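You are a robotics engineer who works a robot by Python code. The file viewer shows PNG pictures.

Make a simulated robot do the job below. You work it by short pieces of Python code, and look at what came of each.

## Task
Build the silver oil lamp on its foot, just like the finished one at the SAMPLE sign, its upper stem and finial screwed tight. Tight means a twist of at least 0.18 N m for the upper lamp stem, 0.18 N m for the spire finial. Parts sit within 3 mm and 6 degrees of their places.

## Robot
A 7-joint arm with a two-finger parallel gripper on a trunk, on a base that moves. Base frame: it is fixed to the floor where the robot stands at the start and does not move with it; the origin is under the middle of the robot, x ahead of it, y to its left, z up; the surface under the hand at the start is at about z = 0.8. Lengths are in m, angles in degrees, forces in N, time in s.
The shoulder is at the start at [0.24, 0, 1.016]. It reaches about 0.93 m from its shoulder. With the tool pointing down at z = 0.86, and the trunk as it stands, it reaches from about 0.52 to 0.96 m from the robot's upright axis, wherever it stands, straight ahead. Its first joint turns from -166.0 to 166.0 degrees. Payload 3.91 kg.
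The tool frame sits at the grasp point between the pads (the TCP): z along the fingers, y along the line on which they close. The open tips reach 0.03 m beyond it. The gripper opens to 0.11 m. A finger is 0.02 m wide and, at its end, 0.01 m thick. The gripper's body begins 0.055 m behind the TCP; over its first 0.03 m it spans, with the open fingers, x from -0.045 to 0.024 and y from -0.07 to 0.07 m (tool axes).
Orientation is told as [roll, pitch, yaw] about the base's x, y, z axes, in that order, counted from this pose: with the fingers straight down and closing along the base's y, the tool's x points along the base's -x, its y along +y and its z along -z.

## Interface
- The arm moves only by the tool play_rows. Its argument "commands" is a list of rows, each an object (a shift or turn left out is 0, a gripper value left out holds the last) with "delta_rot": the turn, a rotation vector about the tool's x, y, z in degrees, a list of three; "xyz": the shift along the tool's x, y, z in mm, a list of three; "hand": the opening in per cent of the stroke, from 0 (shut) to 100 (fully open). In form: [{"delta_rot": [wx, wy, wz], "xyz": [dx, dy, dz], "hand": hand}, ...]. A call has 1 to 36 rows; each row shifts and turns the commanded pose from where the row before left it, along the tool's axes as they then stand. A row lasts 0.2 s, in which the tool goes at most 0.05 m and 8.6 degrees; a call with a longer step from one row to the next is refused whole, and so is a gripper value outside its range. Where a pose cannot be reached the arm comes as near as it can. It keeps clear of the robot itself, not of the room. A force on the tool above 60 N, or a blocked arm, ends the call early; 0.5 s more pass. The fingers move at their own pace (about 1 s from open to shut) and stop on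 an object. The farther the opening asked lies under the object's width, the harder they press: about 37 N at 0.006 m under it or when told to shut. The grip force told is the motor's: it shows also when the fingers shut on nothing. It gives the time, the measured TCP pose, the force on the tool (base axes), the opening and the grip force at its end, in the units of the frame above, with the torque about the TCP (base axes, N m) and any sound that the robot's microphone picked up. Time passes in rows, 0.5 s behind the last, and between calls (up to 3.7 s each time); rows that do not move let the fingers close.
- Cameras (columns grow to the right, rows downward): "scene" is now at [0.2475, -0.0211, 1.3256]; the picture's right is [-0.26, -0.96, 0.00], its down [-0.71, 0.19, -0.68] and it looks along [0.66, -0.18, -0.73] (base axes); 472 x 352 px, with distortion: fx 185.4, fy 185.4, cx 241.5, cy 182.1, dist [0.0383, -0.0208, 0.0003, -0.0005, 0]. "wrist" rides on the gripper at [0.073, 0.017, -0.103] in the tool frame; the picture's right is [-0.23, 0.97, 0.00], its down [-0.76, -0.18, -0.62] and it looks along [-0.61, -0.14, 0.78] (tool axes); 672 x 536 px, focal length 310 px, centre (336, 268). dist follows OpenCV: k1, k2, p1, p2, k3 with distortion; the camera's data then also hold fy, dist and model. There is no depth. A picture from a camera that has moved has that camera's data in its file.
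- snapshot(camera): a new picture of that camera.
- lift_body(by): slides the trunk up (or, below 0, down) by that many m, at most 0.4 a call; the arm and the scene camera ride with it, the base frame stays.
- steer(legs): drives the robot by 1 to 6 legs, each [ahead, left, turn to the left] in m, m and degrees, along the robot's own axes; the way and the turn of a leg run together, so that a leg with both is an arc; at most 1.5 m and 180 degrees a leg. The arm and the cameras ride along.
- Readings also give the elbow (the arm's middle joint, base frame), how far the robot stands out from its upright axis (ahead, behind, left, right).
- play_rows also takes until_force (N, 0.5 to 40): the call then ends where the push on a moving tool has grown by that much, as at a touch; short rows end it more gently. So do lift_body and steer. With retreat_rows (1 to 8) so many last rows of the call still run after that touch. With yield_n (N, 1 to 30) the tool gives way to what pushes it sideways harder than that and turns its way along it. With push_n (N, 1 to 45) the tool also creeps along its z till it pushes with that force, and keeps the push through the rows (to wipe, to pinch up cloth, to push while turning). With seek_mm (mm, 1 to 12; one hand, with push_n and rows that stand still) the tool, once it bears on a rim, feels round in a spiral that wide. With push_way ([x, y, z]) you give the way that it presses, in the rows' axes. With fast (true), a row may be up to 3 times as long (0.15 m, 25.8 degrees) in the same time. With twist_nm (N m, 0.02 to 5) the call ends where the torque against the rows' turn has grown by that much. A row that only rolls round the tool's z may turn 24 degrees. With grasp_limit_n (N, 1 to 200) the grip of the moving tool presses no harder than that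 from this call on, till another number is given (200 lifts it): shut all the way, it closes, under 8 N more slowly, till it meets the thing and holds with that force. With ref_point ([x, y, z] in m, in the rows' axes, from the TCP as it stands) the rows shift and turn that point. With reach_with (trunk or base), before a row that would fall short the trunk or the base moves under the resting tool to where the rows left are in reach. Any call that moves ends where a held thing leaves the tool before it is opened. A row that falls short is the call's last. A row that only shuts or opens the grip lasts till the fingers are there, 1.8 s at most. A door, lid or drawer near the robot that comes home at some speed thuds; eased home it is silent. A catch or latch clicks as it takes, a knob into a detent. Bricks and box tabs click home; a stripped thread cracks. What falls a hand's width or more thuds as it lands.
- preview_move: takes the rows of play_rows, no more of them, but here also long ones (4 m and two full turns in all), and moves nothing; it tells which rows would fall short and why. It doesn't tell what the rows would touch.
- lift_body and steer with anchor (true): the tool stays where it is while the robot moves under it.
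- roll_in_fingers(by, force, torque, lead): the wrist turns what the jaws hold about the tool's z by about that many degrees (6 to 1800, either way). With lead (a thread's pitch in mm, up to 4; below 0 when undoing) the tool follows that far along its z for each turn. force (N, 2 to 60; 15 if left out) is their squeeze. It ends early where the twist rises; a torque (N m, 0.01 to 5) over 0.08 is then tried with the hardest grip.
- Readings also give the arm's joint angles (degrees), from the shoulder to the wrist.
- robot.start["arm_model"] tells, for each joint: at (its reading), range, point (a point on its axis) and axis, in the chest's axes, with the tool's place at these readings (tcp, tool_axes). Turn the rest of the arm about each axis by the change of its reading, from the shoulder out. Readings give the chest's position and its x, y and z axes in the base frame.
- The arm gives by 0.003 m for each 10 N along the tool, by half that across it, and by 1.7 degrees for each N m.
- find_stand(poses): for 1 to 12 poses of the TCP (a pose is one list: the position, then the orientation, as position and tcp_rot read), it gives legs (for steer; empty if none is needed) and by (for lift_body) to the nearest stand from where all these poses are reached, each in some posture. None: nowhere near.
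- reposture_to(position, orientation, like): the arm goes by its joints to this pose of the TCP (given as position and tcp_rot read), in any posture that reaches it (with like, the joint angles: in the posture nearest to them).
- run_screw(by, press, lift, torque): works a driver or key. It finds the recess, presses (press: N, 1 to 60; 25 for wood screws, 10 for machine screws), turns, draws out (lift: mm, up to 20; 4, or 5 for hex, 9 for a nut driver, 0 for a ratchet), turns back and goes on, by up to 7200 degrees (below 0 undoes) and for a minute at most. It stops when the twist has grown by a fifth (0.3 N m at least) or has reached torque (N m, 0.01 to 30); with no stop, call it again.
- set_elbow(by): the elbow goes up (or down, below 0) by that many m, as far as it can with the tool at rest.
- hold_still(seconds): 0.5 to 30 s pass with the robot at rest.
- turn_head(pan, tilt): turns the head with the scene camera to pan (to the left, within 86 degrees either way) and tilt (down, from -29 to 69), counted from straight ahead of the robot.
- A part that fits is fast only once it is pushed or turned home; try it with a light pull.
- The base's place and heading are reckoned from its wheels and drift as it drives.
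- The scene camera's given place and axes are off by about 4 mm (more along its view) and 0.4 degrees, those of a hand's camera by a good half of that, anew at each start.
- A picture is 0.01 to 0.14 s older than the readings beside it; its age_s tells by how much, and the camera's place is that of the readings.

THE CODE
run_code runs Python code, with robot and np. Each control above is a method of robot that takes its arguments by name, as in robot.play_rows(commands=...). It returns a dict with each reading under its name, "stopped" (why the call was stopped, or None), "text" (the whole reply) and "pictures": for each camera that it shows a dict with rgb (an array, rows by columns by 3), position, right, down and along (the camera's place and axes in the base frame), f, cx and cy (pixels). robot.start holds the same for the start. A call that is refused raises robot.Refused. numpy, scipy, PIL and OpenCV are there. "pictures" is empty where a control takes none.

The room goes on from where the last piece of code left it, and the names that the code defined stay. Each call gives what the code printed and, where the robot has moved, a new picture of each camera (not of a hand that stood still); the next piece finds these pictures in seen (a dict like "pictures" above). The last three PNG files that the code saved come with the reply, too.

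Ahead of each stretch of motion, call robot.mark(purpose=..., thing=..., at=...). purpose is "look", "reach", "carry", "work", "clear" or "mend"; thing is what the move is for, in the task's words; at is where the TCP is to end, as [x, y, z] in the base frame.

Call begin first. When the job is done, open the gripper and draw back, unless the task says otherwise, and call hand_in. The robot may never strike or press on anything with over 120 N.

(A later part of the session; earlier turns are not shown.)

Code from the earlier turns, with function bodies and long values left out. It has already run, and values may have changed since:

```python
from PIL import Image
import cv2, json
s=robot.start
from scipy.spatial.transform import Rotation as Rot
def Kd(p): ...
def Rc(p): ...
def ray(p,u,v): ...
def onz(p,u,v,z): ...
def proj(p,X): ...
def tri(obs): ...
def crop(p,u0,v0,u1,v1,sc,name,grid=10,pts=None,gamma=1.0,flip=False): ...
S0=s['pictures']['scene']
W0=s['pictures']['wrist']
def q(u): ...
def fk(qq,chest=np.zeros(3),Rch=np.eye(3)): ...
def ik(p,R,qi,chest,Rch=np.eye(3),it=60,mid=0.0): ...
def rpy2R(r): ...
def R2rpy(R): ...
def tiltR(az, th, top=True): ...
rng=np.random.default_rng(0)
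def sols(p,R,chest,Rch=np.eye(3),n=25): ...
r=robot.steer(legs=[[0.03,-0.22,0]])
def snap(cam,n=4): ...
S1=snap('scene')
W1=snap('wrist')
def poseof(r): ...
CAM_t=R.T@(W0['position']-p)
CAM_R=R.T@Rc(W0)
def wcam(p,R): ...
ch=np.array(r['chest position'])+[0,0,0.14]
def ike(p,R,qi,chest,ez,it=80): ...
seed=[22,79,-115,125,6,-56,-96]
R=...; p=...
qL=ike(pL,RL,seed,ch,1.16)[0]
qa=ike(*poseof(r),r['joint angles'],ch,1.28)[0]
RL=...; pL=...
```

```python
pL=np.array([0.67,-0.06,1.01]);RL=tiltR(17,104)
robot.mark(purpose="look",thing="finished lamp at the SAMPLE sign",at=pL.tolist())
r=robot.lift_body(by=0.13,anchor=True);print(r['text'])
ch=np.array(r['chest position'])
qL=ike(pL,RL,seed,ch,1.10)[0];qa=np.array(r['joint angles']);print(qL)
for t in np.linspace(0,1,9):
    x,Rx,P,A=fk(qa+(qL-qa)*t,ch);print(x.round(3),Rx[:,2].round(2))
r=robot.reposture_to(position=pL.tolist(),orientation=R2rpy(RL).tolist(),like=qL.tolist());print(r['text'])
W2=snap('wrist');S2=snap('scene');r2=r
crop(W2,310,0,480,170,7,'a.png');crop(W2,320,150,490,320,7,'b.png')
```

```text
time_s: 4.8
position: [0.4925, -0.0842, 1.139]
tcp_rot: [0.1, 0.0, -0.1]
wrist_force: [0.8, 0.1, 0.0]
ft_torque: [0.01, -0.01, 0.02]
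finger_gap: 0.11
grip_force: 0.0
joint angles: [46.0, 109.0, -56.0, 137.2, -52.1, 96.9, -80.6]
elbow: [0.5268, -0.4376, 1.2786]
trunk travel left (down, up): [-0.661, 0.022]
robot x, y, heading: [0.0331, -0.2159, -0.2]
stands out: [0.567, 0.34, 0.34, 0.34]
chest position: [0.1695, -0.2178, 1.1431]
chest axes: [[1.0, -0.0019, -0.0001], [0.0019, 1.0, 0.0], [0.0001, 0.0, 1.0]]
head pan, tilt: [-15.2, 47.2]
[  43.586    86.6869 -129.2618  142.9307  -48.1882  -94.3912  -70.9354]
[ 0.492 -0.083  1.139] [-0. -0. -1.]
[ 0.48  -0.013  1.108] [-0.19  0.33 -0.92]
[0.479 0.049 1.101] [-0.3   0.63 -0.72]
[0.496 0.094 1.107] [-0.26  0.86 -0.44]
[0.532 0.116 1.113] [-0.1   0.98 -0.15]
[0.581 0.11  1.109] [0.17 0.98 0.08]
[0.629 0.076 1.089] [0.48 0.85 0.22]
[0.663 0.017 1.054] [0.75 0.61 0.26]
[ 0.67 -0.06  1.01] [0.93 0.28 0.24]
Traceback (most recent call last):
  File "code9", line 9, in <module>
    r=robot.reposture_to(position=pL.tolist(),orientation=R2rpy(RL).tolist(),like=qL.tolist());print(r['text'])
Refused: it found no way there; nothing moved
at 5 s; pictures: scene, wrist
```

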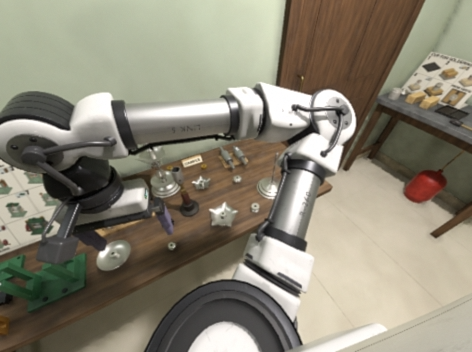

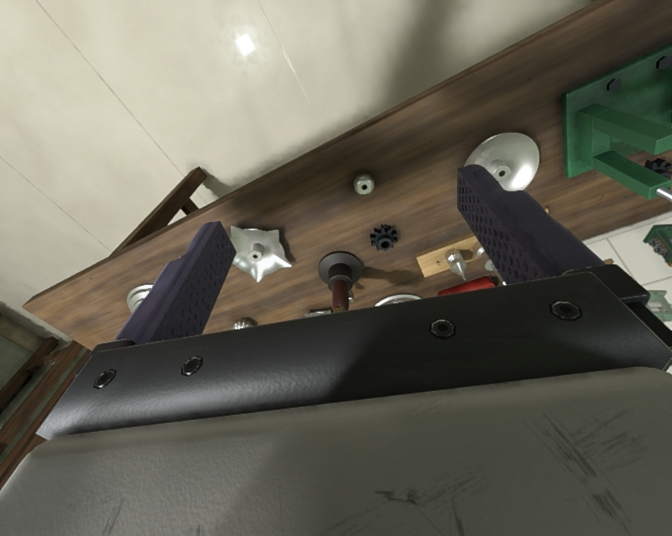

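```python
S1b=snap('scene')
mask=np.zeros((536,672),np.uint8)
cv2.fillPoly(mask,[np.array([(0,490),(36,433),(95,345),(120,338),(165,262),(183,255),(205,222),(221,220),(237,252),(202,333),(507,284),(457,208),(457,167),(480,163),(505,189),(525,190),(600,263),(620,264),(672,310),(672,536),(0,536)])],255)
mask[0,:]=255;mask[:,0]=255;mask[:,-1]=255
DT=cv2.distanceTransform(255-mask,cv2.DIST_L2,3)
def vis(c,X,rad):
    X=np.array(X);uv=proj(c,X);d=(X-c['position'])@c['along']
    if (d<0.05).any(): return -300
    u=np.clip(uv[:,0],0,671).astype(int);v=np.clip(uv[:,1],0,535).astype(int)
    return (DT[v,u]-np.abs(uv[:,0]-u)-np.abs(uv[:,1]-v)-309*np.array(rad)/d).min()
def dev(qa,qb,ch):
    xs=np.array([fk(qa+(qb-qa)*t,ch)[0] for t in np.linspace(0,1,9)]);a,b=xs[0],xs[-1];u=(b-a)/np.linalg.norm(b-a)
    t=np.clip((xs-a)@u,0,np.linalg.norm(b-a));return np.linalg.norm(xs-a-t[:,None]*u,axis=1).max(),np.linalg.norm(xs-(a+np.linspace(0,1,9)[:,None]*(b-a)),axis=1).max()
SX=[[0.94,-0.048,z] for z in (0.80,0.87,0.93,0.99,1.06,1.10,1.15)];SR=[0.05,0.05,0.03,0.06,0.045,0.02,0.015]
qT=ike((0.60,0.10,0.90),tiltR(30,55),seed,ch,1.13)[0];print(qT)
def cost(qq,pr=False):
    x,Rx,P,A=fk(qq,ch);c=wcam(x,Rx);cp=c['position']
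    v=vis(c,SX,SR);az=np.degrees(np.arctan2(-0.048-cp[1],0.94-cp[0]));d=np.hypot(-0.048-cp[1],0.94-cp[0]);dv=dev(qa,qq,ch)[1]
    k=d*3+max(0,5-v)*0.02+max(0,az-16)*0.05+max(0,cp[2]-1.08)*10+max(0,1.0-x[2])*20+max(0,dv-0.17)*30+max(0,x[0]-0.72)*20+np.linalg.norm(qq-qT)*0.003+max(0,qq[3]-138)*.1+max(0,-qq[2]-132)*.1+max(0,1.08-P[3,2])*20+max(0,0.95-P[5,2])*20
    if pr: print(qq.round(0),'tcp',x.round(3),'z',Rx[:,2].round(2),'x',Rx[:,0].round(2),'cam',cp.round(3),v,az,d,dv,P[3].round(2),P[5].round(2),proj(c,SX)[[0,-1]].round())
    return k
best=[]
for rep in range(4):
    qq=qT+rng.normal(0,15,7);k=cost(qq)
    for i in range(1200):
        q2=qq+rng.normal(0,rng.choice([1,3,10]),7);k2=cost(q2)
        if k2<k: qq,k=q2,k2
    print(k);cost(qq,True);best.append((k,qq))
```

```text
[  15.402    90.2546 -114.6412  138.059    16.363   -84.8898  -73.5684]
2.337719535367976
[  34.   89. -124.  135.  -49.  -79.  -75.] tcp [0.676 0.045 1.021] z [0.77 0.57 0.28] x [-0.35  0.02  0.94] cam [ 0.581 -0.027  1.063] -47.60651980059932 -3.351402682770487 0.3593775004562984 0.16968754274344897 [ 0.59 -0.39  1.12] [ 0.52 -0.07  0.96] [[539. 389.]
 [659.   8.]]
1.7913048712485355
[  77.   89. -108.  142.   -5.  -32. -168.] tcp [ 0.721 -0.141  1.   ] z [ 0.8   0.54 -0.24] x [-0.49  0.84  0.26] cam [ 0.61  -0.138  1.061] 8.431824250965427 15.192269816477163 0.3423370057090423 0.15982634805707682 [ 0.38 -0.56  1.12] [ 0.56 -0.25  1.05] [[260. 195.]
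 [593.  50.]]
1.9176291875178786
[  43.  125. -130.  139.  -40.  -56. -108.] tcp [ 0.722 -0.05   1.027] z [ 0.73  0.68 -0.11] x [-0.65  0.73  0.2 ] cam [ 0.604 -0.068  1.071] -20.81993855580565 3.375373137324313 0.33644013556121727 0.16477687236655286 [ 0.51 -0.41  1.33] [ 0.57 -0.19  1.05] [[241. 306.]
 [540. 226.]]
1.9550766350478976
[  60.  126. -111.  139.   -1.  -23. -170.] tcp [ 0.721 -0.097  1.021] z [ 0.65  0.56 -0.51] x [-0.75  0.6  -0.3 ] cam [ 0.603 -0.101  1.066] -16.073416586607777 9.006295082020289 0.3412973246419642 0.16308488347381356 [ 0.44 -0.46  1.35] [ 0.59 -0.21  1.13] [[256. 185.]
 [544. 301.]]
at 5 s; pictures: none, as the robot has not moved
```

```python
def cost2(qq):
    x=fk(qq,ch)[0];return cost(qq)+max(0,0.12-np.hypot(x[0]-0.78,x[1]+0.144))*40+max(0,-qq[6]-160)*.1
qq=best[1][1].copy();k=cost2(qq)
for i in range(5000):
    q2=qq+rng.normal(0,rng.choice([0.3,1,3]),7);k2=cost2(q2)
    if k2<k: qq,k=q2,k2
print(k);cost(qq,True);qL=qq
for t in np.linspace(0,1,9):
    x,Rx,P,A=fk(qa+(qL-qa)*t,ch);print(x.round(3),Rx[:,2].round(2))
```

```text
2.108790743077201
[  60.   93. -108.  139.  -12.  -36. -159.] tcp [ 0.72 -0.04  1.02] z [ 0.72  0.67 -0.19] x [-0.64  0.74  0.22] cam [ 0.606 -0.057  1.073] -27.842107922741633 1.5199064499566866 0.3345791932371786 0.15582802267841728 [ 0.48 -0.51  1.15] [ 0.57 -0.18  1.06] [[262. 304.]
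 [574. 234.]]
[ 0.492 -0.083  1.139] [-0. -0. -1.]
[ 0.474 -0.043  1.118] [-0.21  0.23 -0.95]
[ 0.468 -0.003  1.113] [-0.35  0.47 -0.81]
[0.48  0.031 1.118] [-0.38  0.69 -0.61]
[0.512 0.055 1.124] [-0.29  0.87 -0.4 ]
[0.562 0.062 1.123] [-0.09  0.97 -0.23]
[0.621 0.049 1.106] [ 0.19  0.97 -0.13]
[0.677 0.014 1.072] [ 0.47  0.87 -0.11]
[ 0.72 -0.04  1.02] [ 0.72  0.67 -0.19]
at 5 s; pictures: none, as the robot has not moved
```

```python
SX=[[0.937,-0.048,z] for z in (0.83,0.85,0.93,0.98,1.055,1.10,1.13)];SR=[0.01,0.02,0.03,0.05,0.03,0.01,0.0]
best=[]
for rep in range(8):
    qq=qT+rng.normal(0,15,7)+[10,0,0,0,-20,20,-30];k=cost2(qq)
    for i in range(1500):
        q2=qq+rng.normal(0,rng.choice([0.5,1,3,10]),7);k2=cost2(q2)
        if k2<k: qq,k=q2,k2
    print(k);cost(qq,True);best.append((k,qq))
```

```text
6.913470950710375
[  43.   87. -103.  123.   20.  -16.  -54.] tcp [0.72  0.091 1.   ] z [ 0.37  0.89 -0.28] x [ 0.86 -0.22  0.46] cam [ 0.75  -0.023  1.046] -300 -7.562135761664647 0.19171843705212005 0.16784265160849607 [ 0.56 -0.44  1.12] [ 0.64 -0.09  1.06] [[12920. -8558.]
 [  461.   766.]]
1.6091139237222907
[  48.   93. -123.  138.  -42.  -68. -121.] tcp [ 0.719 -0.04   1.005] z [0.85 0.51 0.11] x [-0.49  0.71  0.5 ] cam [ 0.599 -0.049  1.045] -11.08719604562664 0.20776651132547377 0.3405757888949491 0.17046540322857387 [ 0.53 -0.47  1.14] [ 0.54 -0.14  0.98] [[289. 318.]
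 [504. 141.]]
1.8134470199495194
[  48.  124. -119.  140.  -20.  -41. -125.] tcp [ 0.721 -0.039  1.022] z [ 0.71  0.63 -0.31] x [-0.62  0.77  0.15] cam [ 0.609 -0.047  1.081] -13.374398605577795 -0.11486456774272066 0.3307669718767702 0.16401997246433409 [ 0.5  -0.42  1.33] [ 0.58 -0.17  1.09] [[285. 277.]
 [564. 253.]]
2.001400436718397
[  37.  127. -130.  138.  -29.  -51.  -99.] tcp [ 0.72  -0.02   1.005] z [ 0.7   0.67 -0.25] x [-0.55  0.73  0.4 ] cam [ 0.616 -0.038  1.075] -34.93963432527886 -1.7498170932984207 0.32415276782980795 0.1697137862892696 [ 0.53 -0.38  1.34] [ 0.58 -0.16  1.06] [[333. 308.]
 [639. 216.]]
1.5868986906130769
[  50.   89. -121.  138.  -38.  -67. -105.] tcp [ 0.719 -0.039  1.003] z [0.87 0.48 0.08] x [-0.35  0.5   0.79] cam [ 0.61  -0.065  1.062] -11.317391611346714 3.01833123601521 0.33010306427571867 0.17088616275821342 [ 0.52 -0.47  1.12] [ 0.54 -0.14  0.99] [[355. 312.]
 [523.  52.]]
2.835249928911154
[  21.   95. -124.  137.  -35.  -94.  -75.] tcp [0.657 0.079 1.032] z [0.82 0.52 0.23] x [-0.3   0.05  0.95] cam [0.56  0.013 1.08 ] -29.455095350090264 -9.144316074787707 0.38503981377367735 0.19755211168743236 [ 0.62 -0.32  1.16] [ 0.49 -0.03  0.98] [[562. 352.]
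 [676.  36.]]
1.9939291512550874
[  47.  105. -118.  138.  -26.  -51. -117.] tcp [ 0.72  -0.008  1.009] z [ 0.75  0.65 -0.13] x [-0.51  0.69  0.51] cam [ 0.614 -0.031  1.075] -34.08653494676381 -2.9395435629863136 0.32646444200578734 0.1633486407692114 [ 0.53 -0.45  1.22] [ 0.57 -0.14  1.04] [[340. 328.]
 [620. 191.]]
1.7551062927477776
[  38.  153. -124.  138.  -15.  -27. -157.] tcp [ 0.722 -0.038  1.063] z [ 0.67  0.52 -0.52] x [-0.72  0.28 -0.64] cam [ 0.598 -0.058  1.081] -10.30832764446197 1.6223658044960743 0.3423796694721158 0.1663251461327054 [ 0.43 -0.31  1.46] [ 0.58 -0.15  1.17] [[187. 155.]
 [368. 345.]]
at 5 s; pictures: none, as the robot has not moved
```

```python
ims=[]
def draw(x,Rx):
    c=wcam(x,Rx);im=W1['rgb'].copy();im[mask==0]=200
    for X,rad in zip(SX+[[0.78,-0.144,z] for z in (0.85,0.9,0.95,1.02)],SR+[0.015]*4):
        uv=proj(c,X)[0];cv2.circle(im,tuple(uv.astype(int).tolist()),int(309*rad/((X-c['position'])@c['along']))+1,(255,0,0),1)
    return im[:400]
cands=[]
for i,dp,dz in [(1,[0,0,0],0),(4,[0,0,0],0),(4,[-0.0,-0.0,0.01],-7),(1,[0,0,0.01],-5)]:
    x,Rx,_,_=fk(best[i][1],ch);x=x+dp;Rx=Rot.from_euler('z',dz,degrees=True).as_matrix()@Rx
    qq=ike(x,Rx,best[i][1],ch,1.12)[0];print(qq.round(),dev(qa,qq,ch));cands.append((x,Rx,qq));ims.append(draw(x,Rx))
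Image.fromarray(np.vstack([np.hstack(ims[:2]),np.hstack(ims[2:])])).save('a.png')
```

```text
[  51.   89. -121.  138.  -42.  -65. -124.] (np.float64(0.16014072753962824), np.float64(0.16544697242052214))
[  50.   89. -121.  138.  -38.  -67. -104.] (np.float64(0.16449467775918242), np.float64(0.1712990404333386))
[  46.   89. -119.  139.  -33.  -78. -108.] (np.float64(0.18283430073967213), np.float64(0.19209126262651305))
[  48.   89. -120.  139.  -37.  -72. -128.] (np.float64(0.17279622223512844), np.float64(0.1802209228437783))
at 5 s; pictures: a.png
```

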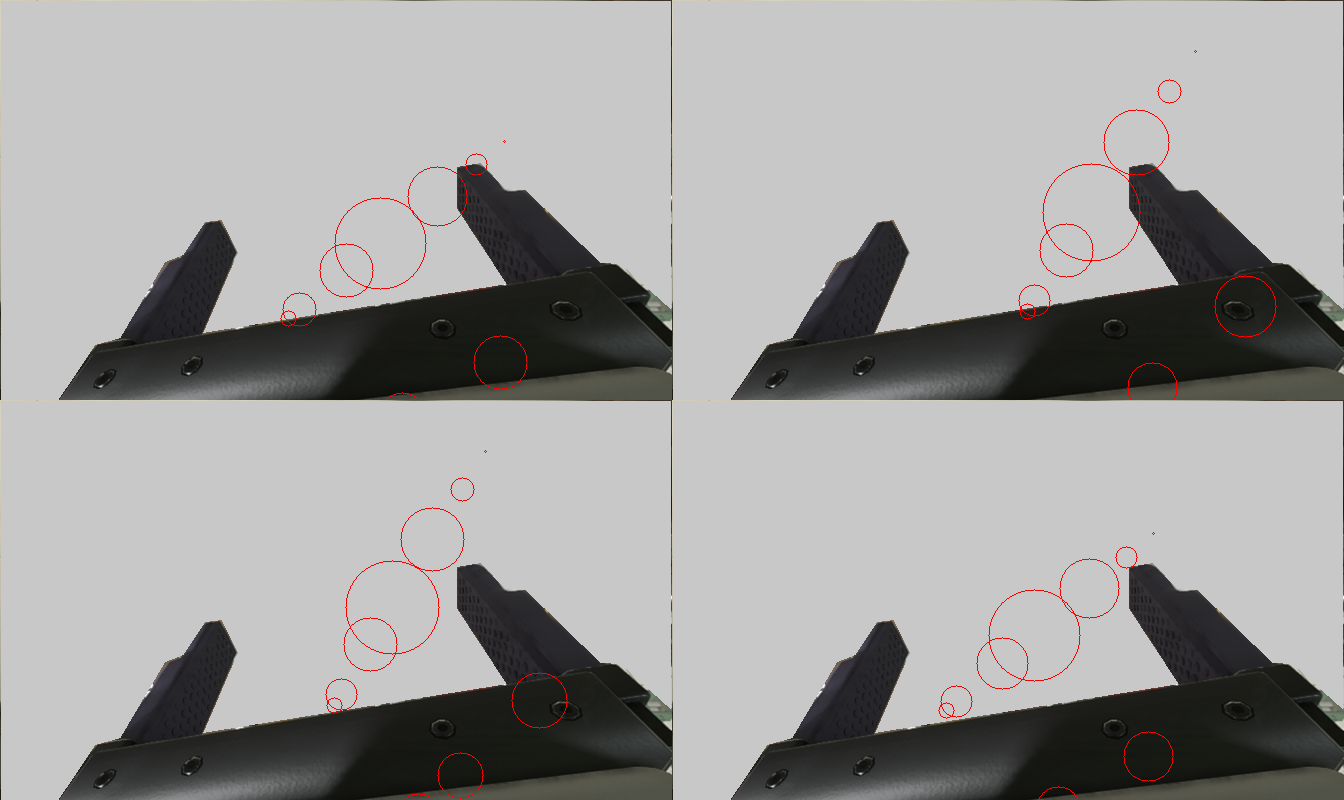

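```python
x,Rx,_,_=fk(best[4][1],ch)
for dz in (-5,0):
    pL=x+[-0.003,0,0.012];RL=Rot.from_euler('z',dz,degrees=True).as_matrix()@Rot.from_euler('y',4,degrees=True).as_matrix()@Rx
    qL=ike(pL,RL,best[4][1],ch,1.11)[0];print(qL,dev(qa,qL,ch))
    robot.mark(purpose="look",thing="finished lamp at the SAMPLE sign",at=pL.tolist())
    try:
        r=robot.reposture_to(position=pL.tolist(),orientation=R2rpy(RL).tolist(),like=qL.tolist());print(r['text'])
        W2=snap('wrist');S2=snap('scene');r2=r
        break
    except robot.Refused as e: print(e)
```

```text
[  49.5013   87.1994 -116.1443  141.1213  -28.2983  -71.9973 -110.8942] (np.float64(0.1749569575418603), np.float64(0.1871584247961452))
time_s: 9.2
position: [0.7149, -0.0403, 1.0148]
tcp_rot: [91.4, 54.3, -65.0]
wrist_force: [0.6, 0.1, 0.6]
ft_torque: [0.01, 0.01, 0.02]
finger_gap: 0.11
grip_force: 0.0
joint angles: [49.6, 86.9, -116.4, 141.0, -28.5, -71.7, -110.9]
elbow: [0.5253, -0.4708, 1.1115]
trunk travel left (down, up): [-0.661, 0.022]
robot x, y, heading: [0.0331, -0.2159, -0.2]
stands out: [0.737, 0.34, 0.34, 0.34]
chest position: [0.1686, -0.2165, 1.145]
chest axes: [[1.0, -0.0019, 0.0], [0.0019, 1.0, 0.0], [0.0, 0.0, 1.0]]
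head pan, tilt: [-15.2, 47.2]
at 9 s; pictures: scene, wrist
```

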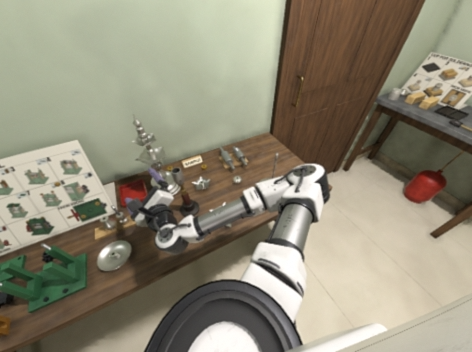

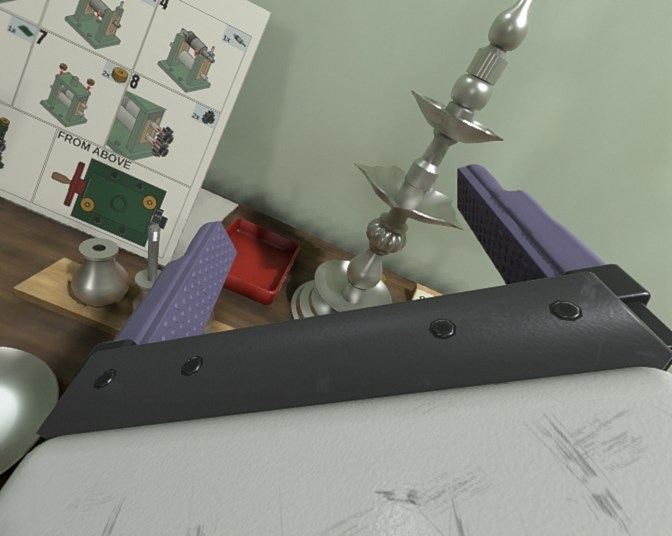

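```python
def side(p,xy,z0,z1,w,ppm,name=None,gamma=1.0,step=0.01):
    # picture warped onto the upright plane through xy that faces the camera
    d=np.array([xy[0],xy[1],0])-[*p['position'][:2],0];d/=np.linalg.norm(d);rt=np.array([d[1],-d[0],0])
    a=np.arange(-w,w,1/ppm);z=np.arange(z1,z0,-1/ppm);A,Z=np.meshgrid(a,z)
    X=np.array([xy[0],xy[1],0])+A[...,None]*rt+Z[...,None]*np.array([0,0,1])
    uv=proj(p,X.reshape(-1,3)).reshape(*A.shape,2).astype(np.float32)
    im=cv2.remap((255*(p['rgb']/255.)**gamma).astype(np.uint8),uv[...,0],uv[...,1],cv2.INTER_CUBIC)
    for zz in np.arange(np.ceil(z0/step)*step,z1,step):
        y=int((z1-zz)*ppm);cv2.line(im,(0,y),(10,y),(255,255,0),1);cv2.putText(im,'%.3f'%zz,(12,y+4),0,0.4,(255,255,0),1)
    for aa in np.arange(-np.floor(w/step)*step,w,step):
        x=int((aa+w)*ppm);cv2.line(im,(x,0),(x,10),(255,255,0),1);cv2.putText(im,'%d'%round(aa*1000),(x-8,22),0,0.4,(255,255,0),1)
    if name: Image.fromarray(im).save(name)
    return im
def top(p,xy,z,w,ppm,name=None,gamma=1.0,step=0.01):
    a=np.arange(w,-w,-1/ppm);Y,X=np.meshgrid(a,a)
    P=np.stack([xy[0]+X,xy[1]+Y,z+0*X],-1)
    uv=proj(p,P.reshape(-1,3)).reshape(*X.shape,2).astype(np.float32)
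    im=cv2.remap((255*(p['rgb']/255.)**gamma).astype(np.uint8),uv[...,0],uv[...,1],cv2.INTER_CUBIC)
    for v in np.arange(np.ceil((xy[0]-w)/step)*step,xy[0]+w,step):
        y=int((xy[0]+w-v)*ppm);cv2.line(im,(0,y),(10,y),(255,255,0),1);cv2.putText(im,'%.3f'%v,(12,y+4),0,0.35,(255,255,0),1)
    for v in np.arange(np.ceil((xy[1]-w)/step)*step,xy[1]+w,step):
        x=int((xy[1]+w-v)*ppm);cv2.line(im,(x,0),(x,10),(255,255,0),1);cv2.putText(im,'%.3f'%v,(x-18,22),0,0.33,(255,255,0),1)
    if name: Image.fromarray(im).save(name)
    return im
print(tri([(W2,386.5,236),(S1,144,138),(S0,203,125)]))
print(tri([(W2,99,247.5),(W0,q(1159),q(885))]))
a=side(W2,(0.935,-0.052),0.98,1.16,0.07,5000);b=side(W2,(0.935,-0.052),0.80,0.98,0.07,5000)
Image.fromarray(np.hstack([a[:900],b[:900]])).save('a.png')
crop(W2,0,200,200,360,7,'b.png')
```

```text
(array([ 0.9352, -0.049 ,  0.9334]), [0.0012, 0.0011, 0.0023])
(array([0.7586, 0.1526, 0.8661]), [0.0019, 0.0019])
at 9 s; pictures: a.png, b.png
```

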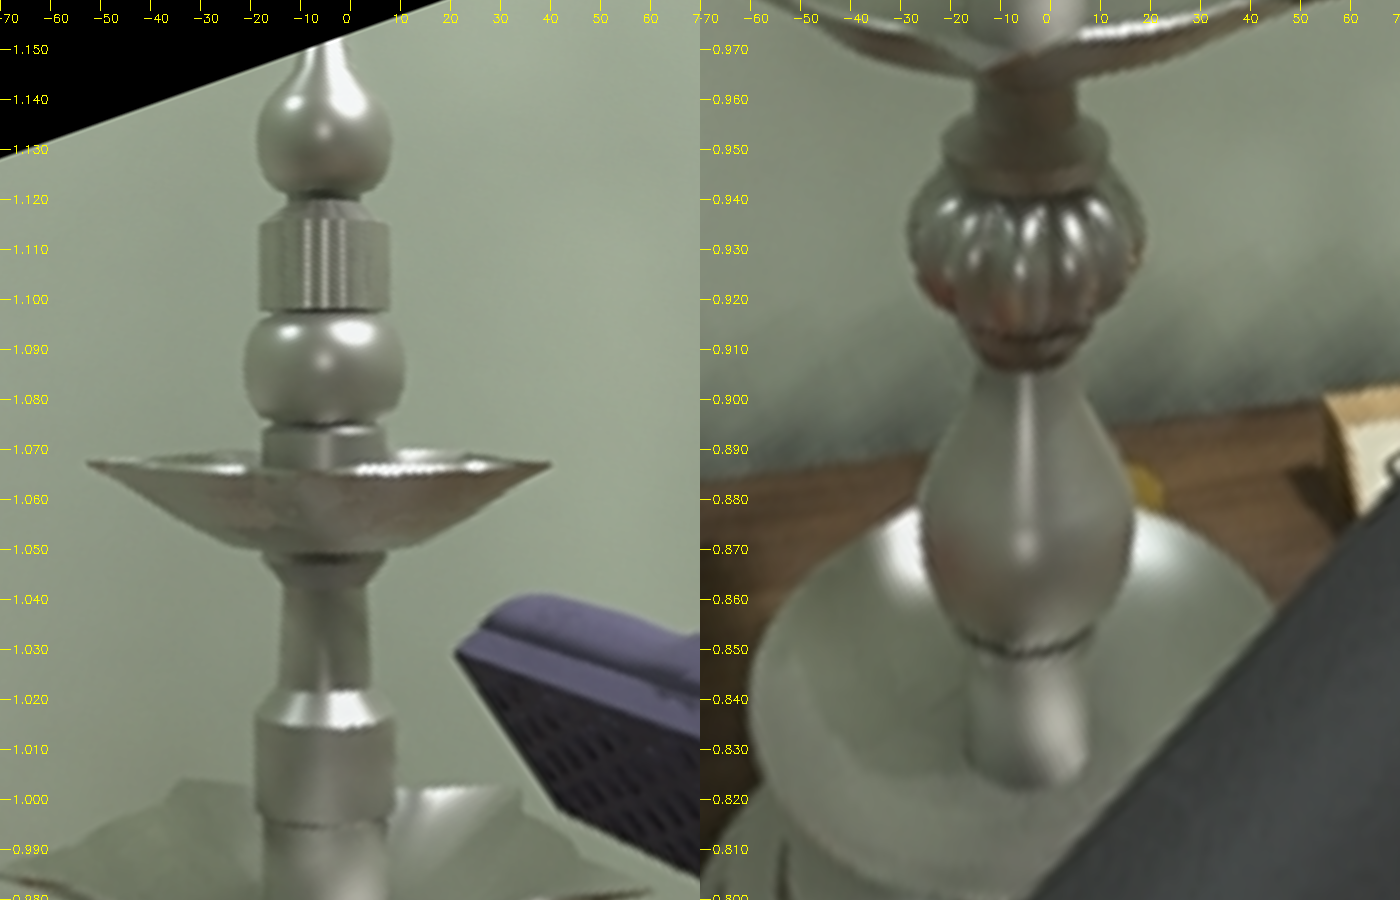

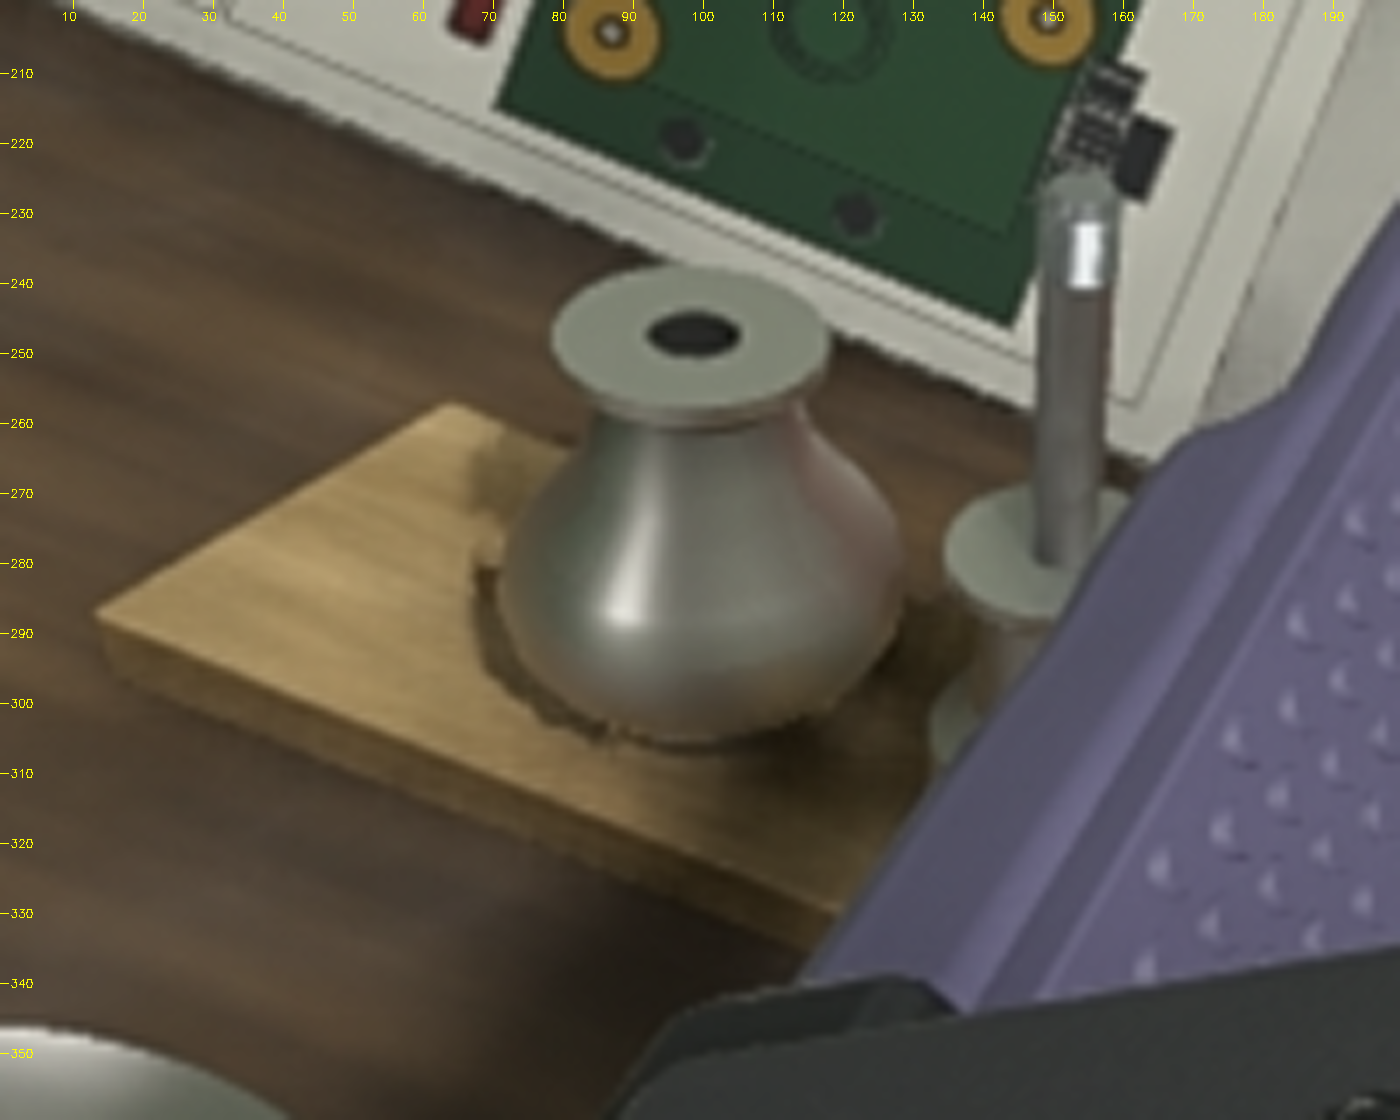

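```python
side(W2,(0.935,-0.047),0.90,1.03,0.08,7000,'a.png',gamma=0.8)
Image.fromarray(np.hstack([top(W0,(0.636,0.124),0.80,0.07,5000),top(W1,(0.636,0.124),0.80,0.07,5000)])).save('b.png')
Image.fromarray(np.hstack([crop(S2,90,130,210,280,6,None),crop(S1b,190,120,310,270,6,None)])).save('c.png')
```

```text
at 9 s; pictures: a.png, b.png, c.png
```

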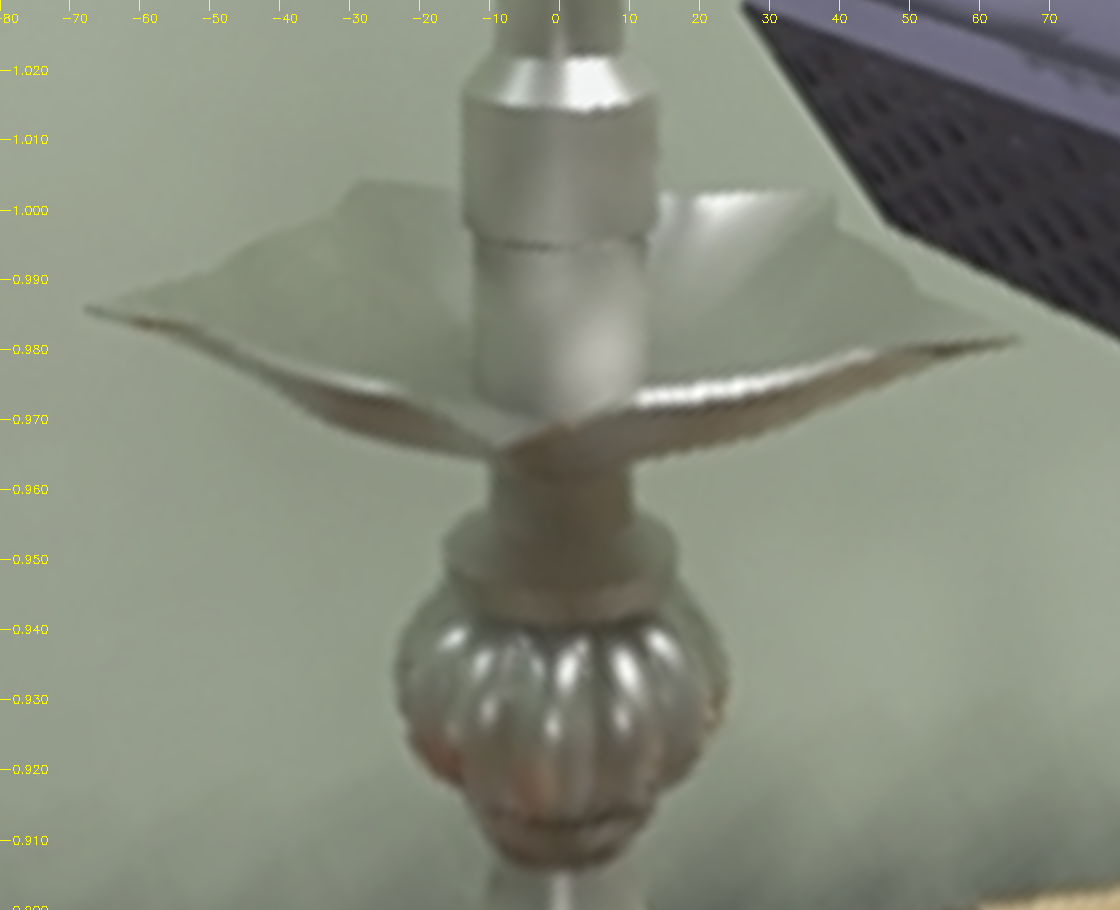

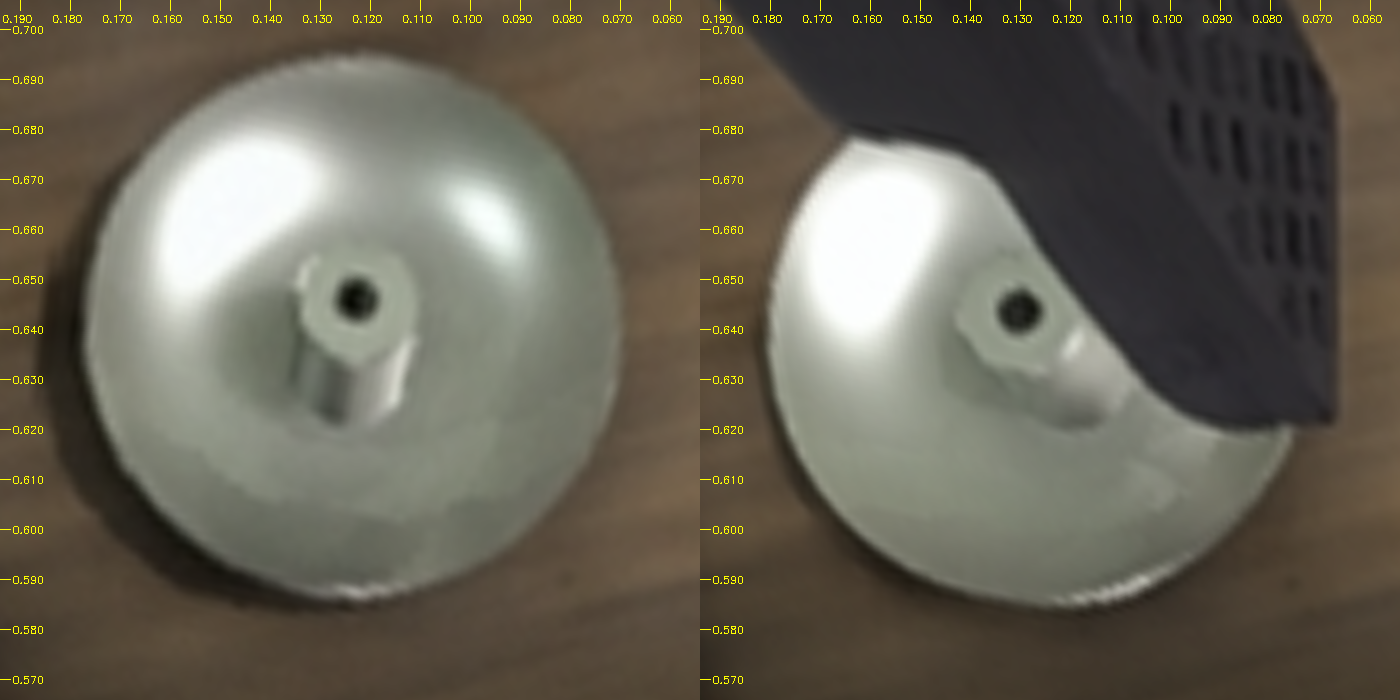

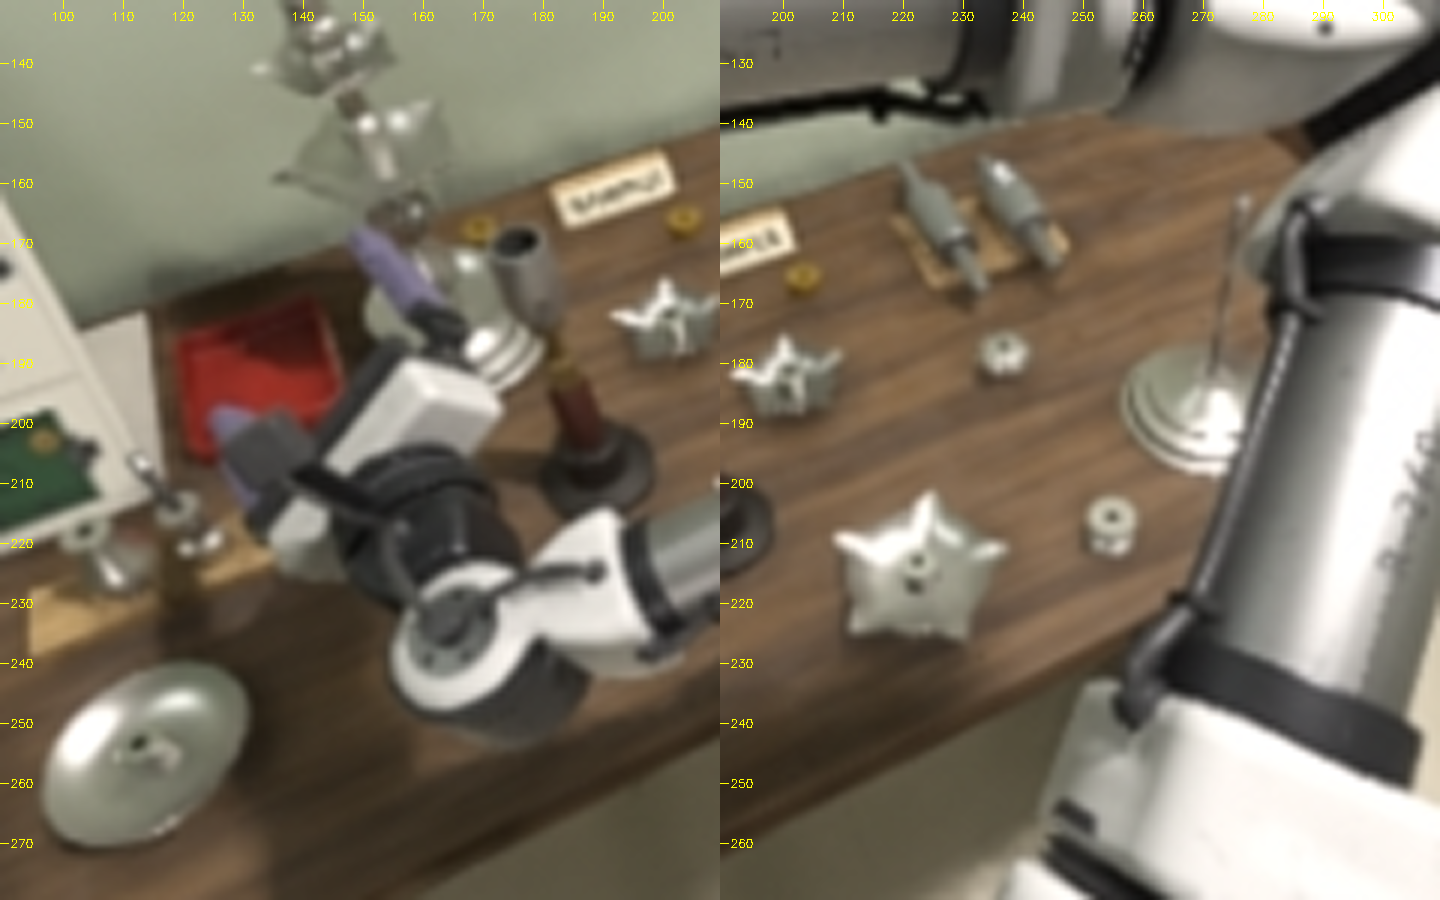

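```python
for W in (W0,W1,W2,seen['wrist']): print(W['position'],W['right'],W['along'])
print(pL,wcam(pL,RL))
CAM_t=np.array([0.073,0.0172,-0.1032])
WT=wcam(np.zeros(3),np.eye(3))
def ony(u,v,y):
    o,r=ray(WT,u,v);return o+r*(y-o[1])/r[1]
for uv in [(457,167.5),(457.5,208),(507,284),(545,277)]: print(uv,ony(*uv,0.055))
for uv in [(220.5,221),(236.5,252),(202,333),(160,338)]: print(uv,ony(*uv,-0.055))
Image.fromarray(np.hstack([crop(W2,110,205,250,355,5,None),crop(W2,445,150,625,300,5,None)])).save('a.png')
print('rod',tri([(S1,282.3,121.5),(S1b,276.5,152.7),(W0,q(10),q(1292))]))
print('rod base',tri([(S1b,271.5,183),(W0,q(215),q(1038))]))
print('spool',tri([(S1,256.7,185),(S1b,254.8,205.6),(W0,q(268),q(906))]))
print('star',tri([(S1,219.8,192.6),(S1b,222.4,213),(W1,254.8,255.3)]))
print('ball',onz(S1,236.2,156,0.817),onz(S1b,237,176.7,0.817))
print('small star',onz(S1,196.5,160.3,0.813),onz(S1b,201.5,181.5,0.813))
```

```text
[0.3901 0.152  1.2414] [0.2285 0.9736 0.0013] [ 0.6073 -0.1414 -0.7819]
[ 0.4185 -0.0664  1.2435] [ 0.2288  0.9735 -0.0004] [ 0.6062 -0.1428 -0.7824]
[ 0.6101 -0.0549  1.0817] [ 0.3697 -0.846   0.384 ] [ 0.8197  0.1024 -0.5636]
[ 0.6101 -0.0549  1.0817] [ 0.3697 -0.846   0.384 ] [ 0.8197  0.1024 -0.5636]
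[ 0.7161 -0.0392  1.0147] {'position': array([ 0.6099, -0.0562,  1.0819]), 'right': array([ 0.3677, -0.8473,  0.3832]), 'down': array([-0.4371, -0.5212, -0.733 ]), 'along': array([ 0.8208,  0.102 , -0.562 ]), 'f': 309.6, 'cx': 336.0, 'cy': 268.0}
(457, 167.5) [0.0155 0.055  0.0227]
(457.5, 208) [-0.0028  0.055   0.0214]
(507, 284) [-0.0027  0.055  -0.0297]
(545, 277) [ 0.0148  0.055  -0.0465]
(220.5, 221) [ 0.0117 -0.055   0.0289]
(236.5, 252) [-0.007  -0.055   0.0284]
(202, 333) [-0.0072 -0.055  -0.0251]
(160, 338) [ 0.0093 -0.055  -0.0404]
rod (array([ 0.79  , -0.52  ,  1.0047]), [0.0028, 0.0007, 0.0028])
rod base (array([ 0.7908, -0.5222,  0.8278]), [0.002, 0.002])
spool (array([ 0.7003, -0.4132,  0.814 ]), [0.0035, 0.0021, 0.0056])
star (array([ 0.6951, -0.274 ,  0.8208]), [0.0034, 0.0028, 0.0062])
ball [ 0.8848 -0.3815  0.817 ] [ 0.8845 -0.3831  0.817 ]
small star [ 0.906  -0.2141  0.813 ] [ 0.9018 -0.215   0.813 ]
at 9 s; pictures: a.png
```

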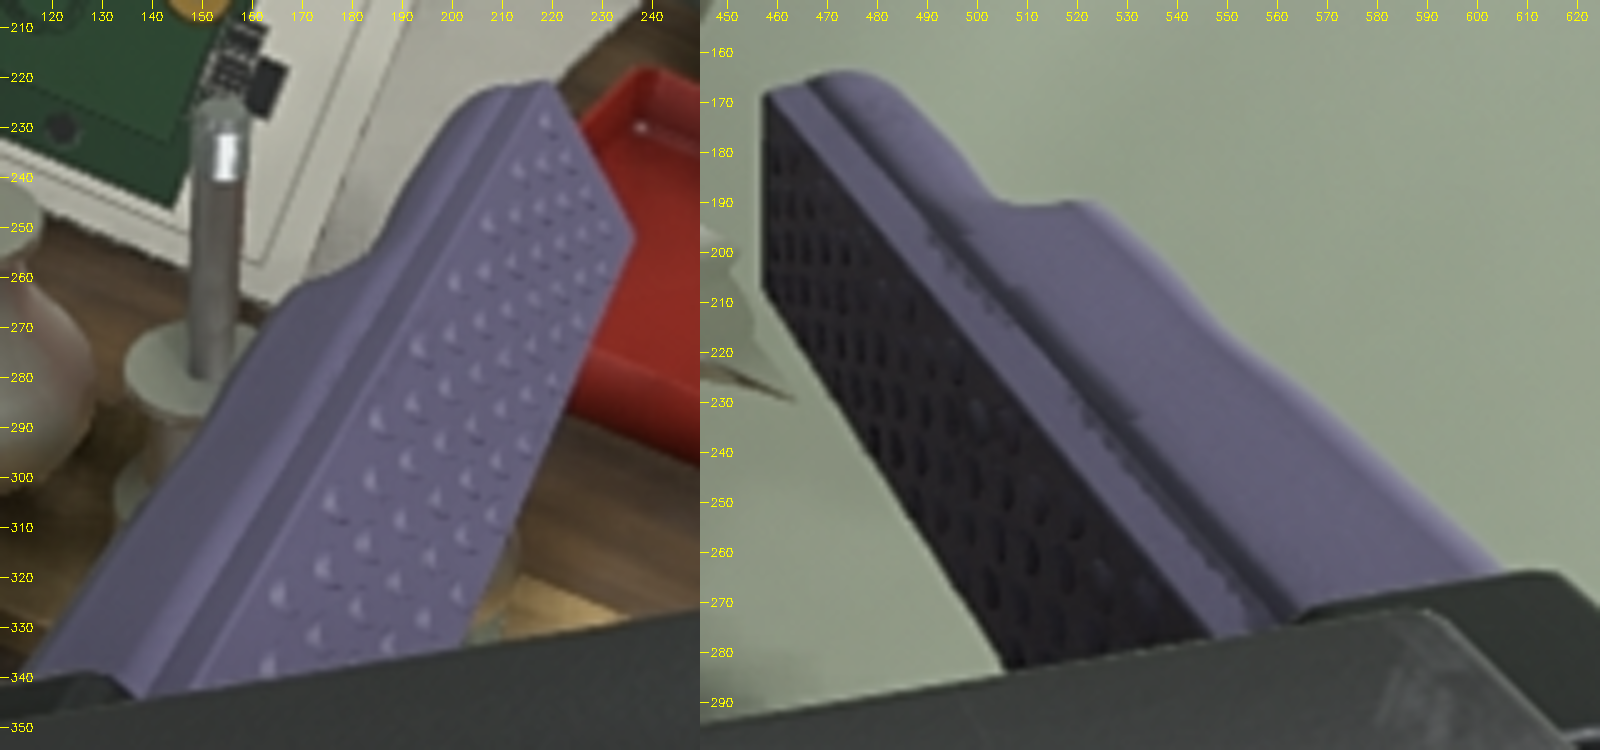

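```python
from scipy.optimize import least_squares
CAM_Rn=Rot.from_matrix([poseof(a)[1].T@Rc(b) for a,b in ((s,W0),(r2,W2))]+[RL.T@Rc(W2),rpy2R([0.1,0,-0.1]).T@Rc(W1)]).mean().as_matrix()
CAM_tn=np.array([0.073,0.017,-0.103])
def mk(t,M): return dict(position=np.array(t),right=M[:,0],down=M[:,1],along=M[:,2],f=309.6,cx=336.,cy=268.)
def fres(t,M,w,tip=0.03,g=0.055):
    c=mk(t,M);o=[]
    for X,uv,uv2 in [((w,-g,tip),(220.3,221.2),(139.3,343)),((-w,-g,tip),(236.3,252),(200.5,334)),((w,g,tip),(457,167.5),(547.5,277)),((-w,g,tip),(457,207.2),(505.5,283.5))]:
        a,b=proj(c,[X,np.array(X)-[0,0,.06]]);d=(b-a)/np.linalg.norm(b-a);e=np.array(uv2)-a
        o+=list(a-uv)+[d[0]*e[1]-d[1]*e[0]]
    return np.array(o)
f=lambda v:np.r_[fres(v[:3],Rot.from_rotvec(v[3:6],degrees=True).as_matrix()@CAM_Rn,v[6])/0.5,v[3:6]/0.25]
o=least_squares(f,np.r_[CAM_tn,0,0,0,0.01],x_scale=[1e-3]*3+[.1]*3+[1e-3]);print(o.x,o.fun)
CAM_t=o.x[:3].copy();CAM_R=Rot.from_rotvec(o.x[3:6],degrees=True).as_matrix()@CAM_Rn
def tcp_from_cam(W):
    R=Rc(W)@CAM_Rn.T;return W['position']-R@CAM_tn,R
def best_pose(W,rr):
    a,Ra=tcp_from_cam(W);b,Rb=poseof(rr);return (a+b)/2,Rot.from_matrix([Ra,Rb]).mean().as_matrix()
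def cal(W,pose):
    c=wcam(*pose);c['rgb']=W['rgb'];c['pose']=pose;return c
C0=cal(W0,best_pose(W0,s));C1=cal(W1,(np.array([0.492,-0.0837,1.1392]),rpy2R([0.05,0,-0.05])));C2=cal(W2,best_pose(W2,r2))
print('vase',tri([(C2,98.8,247.3),(C0,q(1159),q(885))]))
print('tray',tri([(C1,501,172.5),(C0,q(1063),q(665))]))
print('rack c',tri([(C2,13.5,287),(C0,q(1229),q(748))]),tri([(C2,64,257.3),(C0,q(1255),q(812))]))
CMD=[pL.copy(),RL.copy()]
from scipy.interpolate import CubicSpline,PchipInterpolator
from scipy.spatial.transform import Slerp
def plan(wps,hand=None,vmax=0.2,wmax=36,blend=0.04,start=None,hand_at=0):
    p0,Ra=start or CMD
    P=[np.array(p0,float)]+[np.array(w[0],float) for w in wps];Rs=Rot.from_matrix([Ra]+[w[1] for w in wps])
    T=[0]
    for i in range(1,len(P)): T.append(T[-1]+max(1e-3,np.linalg.norm(P[i]-P[i-1])/vmax,np.degrees((Rs[i-1].inv()*Rs[i]).magnitude())/wmax))
    T=np.array(T);P=np.array(P);sl=Slerp(T,Rs);b=min(2*blend/vmax,0.5)
    n=max(2,int(np.ceil((T[-1]+b)/0.2)));out=[]
    for t in np.linspace(0,T[-1]+b,n+1)[1:]:
        ts=np.clip(np.linspace(t-b,t,15),0,T[-1])
        out.append((np.array([np.interp(ts,T,P[:,k]).mean() for k in range(3)]),sl(ts).mean().as_matrix()))
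    rows=[];p,R=P[0],Ra
    for i,(p2,R2) in enumerate(out):
        row={"xyz":(1000*R.T@(p2-p)).tolist(),"delta_rot":Rot.from_matrix(R.T@R2).as_rotvec(degrees=True).tolist()}
        if hand is not None and i>=hand_at: row['hand']=float(hand)
        rows.append(row);p,R=p2,R2
    return rows,out
def brief(r):
    print('t',r['time_s'],'pos',r['position'],'err mm',(1000*(np.array(r['position'])-CMD[0])).round(1),'rot err',Rot.from_matrix(poseof(r)[1]@CMD[1].T).as_rotvec(degrees=True).round(2),'F',r['wrist_force'],'T',r['ft_torque'],'gap',r['finger_gap'],r['grip_force'],'\n q',r['joint angles'],'elbow',r['elbow'],'chest',r['chest position'],'STOP' if r['stopped'] else '',r['stopped'] or '')
    for l in r['text'].split('\n'):
        if l.split(':')[0] not in s: print('  >',l)
def go(wps,hand=None,vmax=0.2,wmax=36,blend=0.04,hand_at=0,**kw):
    global r
    rows,out=plan(wps,hand,vmax,wmax,blend,hand_at=hand_at)
    for i in range(0,len(rows),36):
        r=robot.play_rows(commands=rows[i:i+36],**kw)
        if r['stopped']: break
    CMD[0],CMD[1]=out[-1]
    brief(r)
    if r['stopped']: CMD[0]=np.array(r['position'],float)
    return r
def pv(wps,**kw):
    rows,out=plan(wps,**kw);print(len(rows),robot.preview_move(commands=rows[:36])['text'])
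print(robot.snapshot(camera='wrist').keys())
RT=tiltR(45,55)
pv([((0.62,0.08,0.93),RT),((0.605,0.092,0.87),RT)])
print(ike((0.605,0.092,0.87),RT,seed,ch,1.11))
```

```text
[ 0.0669  0.018  -0.1001  0.4736  0.782   0.4756  0.0098] [-2.2362 -2.9325  3.4212  0.7041  0.8969 -2.8594 -0.171  -0.7883  0.2937  0.0971  1.6457 -0.2146  1.8945  3.128   1.9025]
vase (array([0.7532, 0.1474, 0.8684]), [0.0048, 0.0048])
tray (array([0.6377, 0.1184, 0.806 ]), [0.0002, 0.0002])
rack c (array([0.716 , 0.2001, 0.8068]), [0.0049, 0.0049]) (array([0.7628, 0.2099, 0.8099]), [0.0045, 0.0045])
dict_keys(['stopped', 'text', 'taken', 'pictures'])
11 every row is in reach
(array([  25.6133,   87.4912, -119.4728,  137.2548,    6.8823,  -64.779 ,  -85.5888]), 0.0001, array([ 0.6064, -0.3452,  1.11  ]))
at 9 s; pictures: scene, wrist
```

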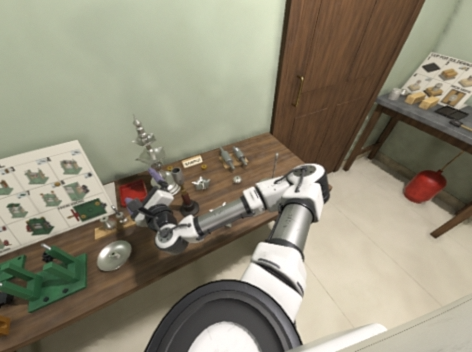

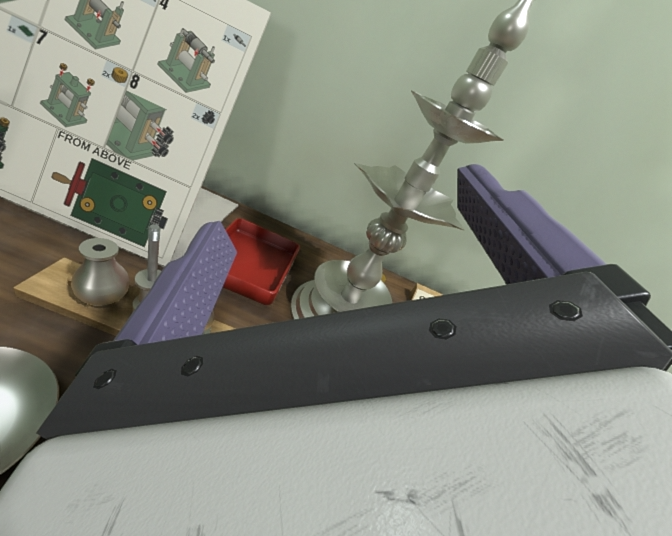

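```python
CAM_t=CAM_tn.copy();CAM_R=CAM_Rn.copy()
V={}
V['w0']=cal(W0,best_pose(W0,s));V['w1']=cal(W1,(np.array([0.492,-0.0837,1.1392]),rpy2R([0.05,0,-0.05])));V['w2']=cal(W2,best_pose(W2,r2))
def shot(name,n=4):
    W=snap('wrist',n);c=cal(W,best_pose(W,r));c['cmd']=(CMD[0].copy(),CMD[1].copy());c['r']={k:v for k,v in r.items() if k!='pictures'};c['raw']={k:v for k,v in W.items() if k!='rgb'};V[name]=c
    print(name,'cam-derived err',(1000*(tcp_from_cam(W)[0]-CMD[0])).round(1),Rot.from_matrix(tcp_from_cam(W)[1]@CMD[1].T).as_rotvec(degrees=True).round(2))
    return c
UP=np.array([0,0,1.])
def fwd(az): return np.array([np.cos(np.radians(az)),np.sin(np.radians(az)),0])
def tcp_for(xy,zc,over,az,th):
    # lower tip corner at height zc, 'over' beyond the part's axis
    return np.array([xy[0],xy[1],zc])+over*fwd(az)-tiltR(az,th)@np.array([-0.01,0,0.03])
RT=tiltR(45,55)
pg=tcp_for((0.636,0.124),0.797,0.005,45,55);print(pg)
robot.mark(purpose="reach",thing="lamp's drip tray",at=pg.tolist())
go([(pg+[0,-0.01,0.13],RT),(pg+[0,0,0.075],RT)],hand=38)
c=shot('tray1')
crop(c,200,40,480,300,4,'a.png',grid=20,pts=proj(c,[0.636,0.124,0.814]))
```

```text
[0.6262 0.1142 0.8224]
t 11.8 pos [0.6276, 0.1131, 0.8981] err mm [ 1.4 -1.1  0.7] rot err [ 0.04  0.04 -0.02] F [0.0, -0.4, 0.5] T [-0.03, 0.0, 0.01] gap 0.0417 0.1 
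 q [29.3, 74.5, -108.0, 134.1, 14.1, -66.9, -105.1] elbow [0.5868, -0.3546, 1.039] chest [0.1686, -0.2166, 1.145]  
  > joints allow a turn about the tool's z of: [350.0, -130.0]
tray1 cam-derived err [3.2 0.7 0.5] [ 0.07 -0.11 -0.27]
at 12 s; pictures: scene, wrist, a.png
```

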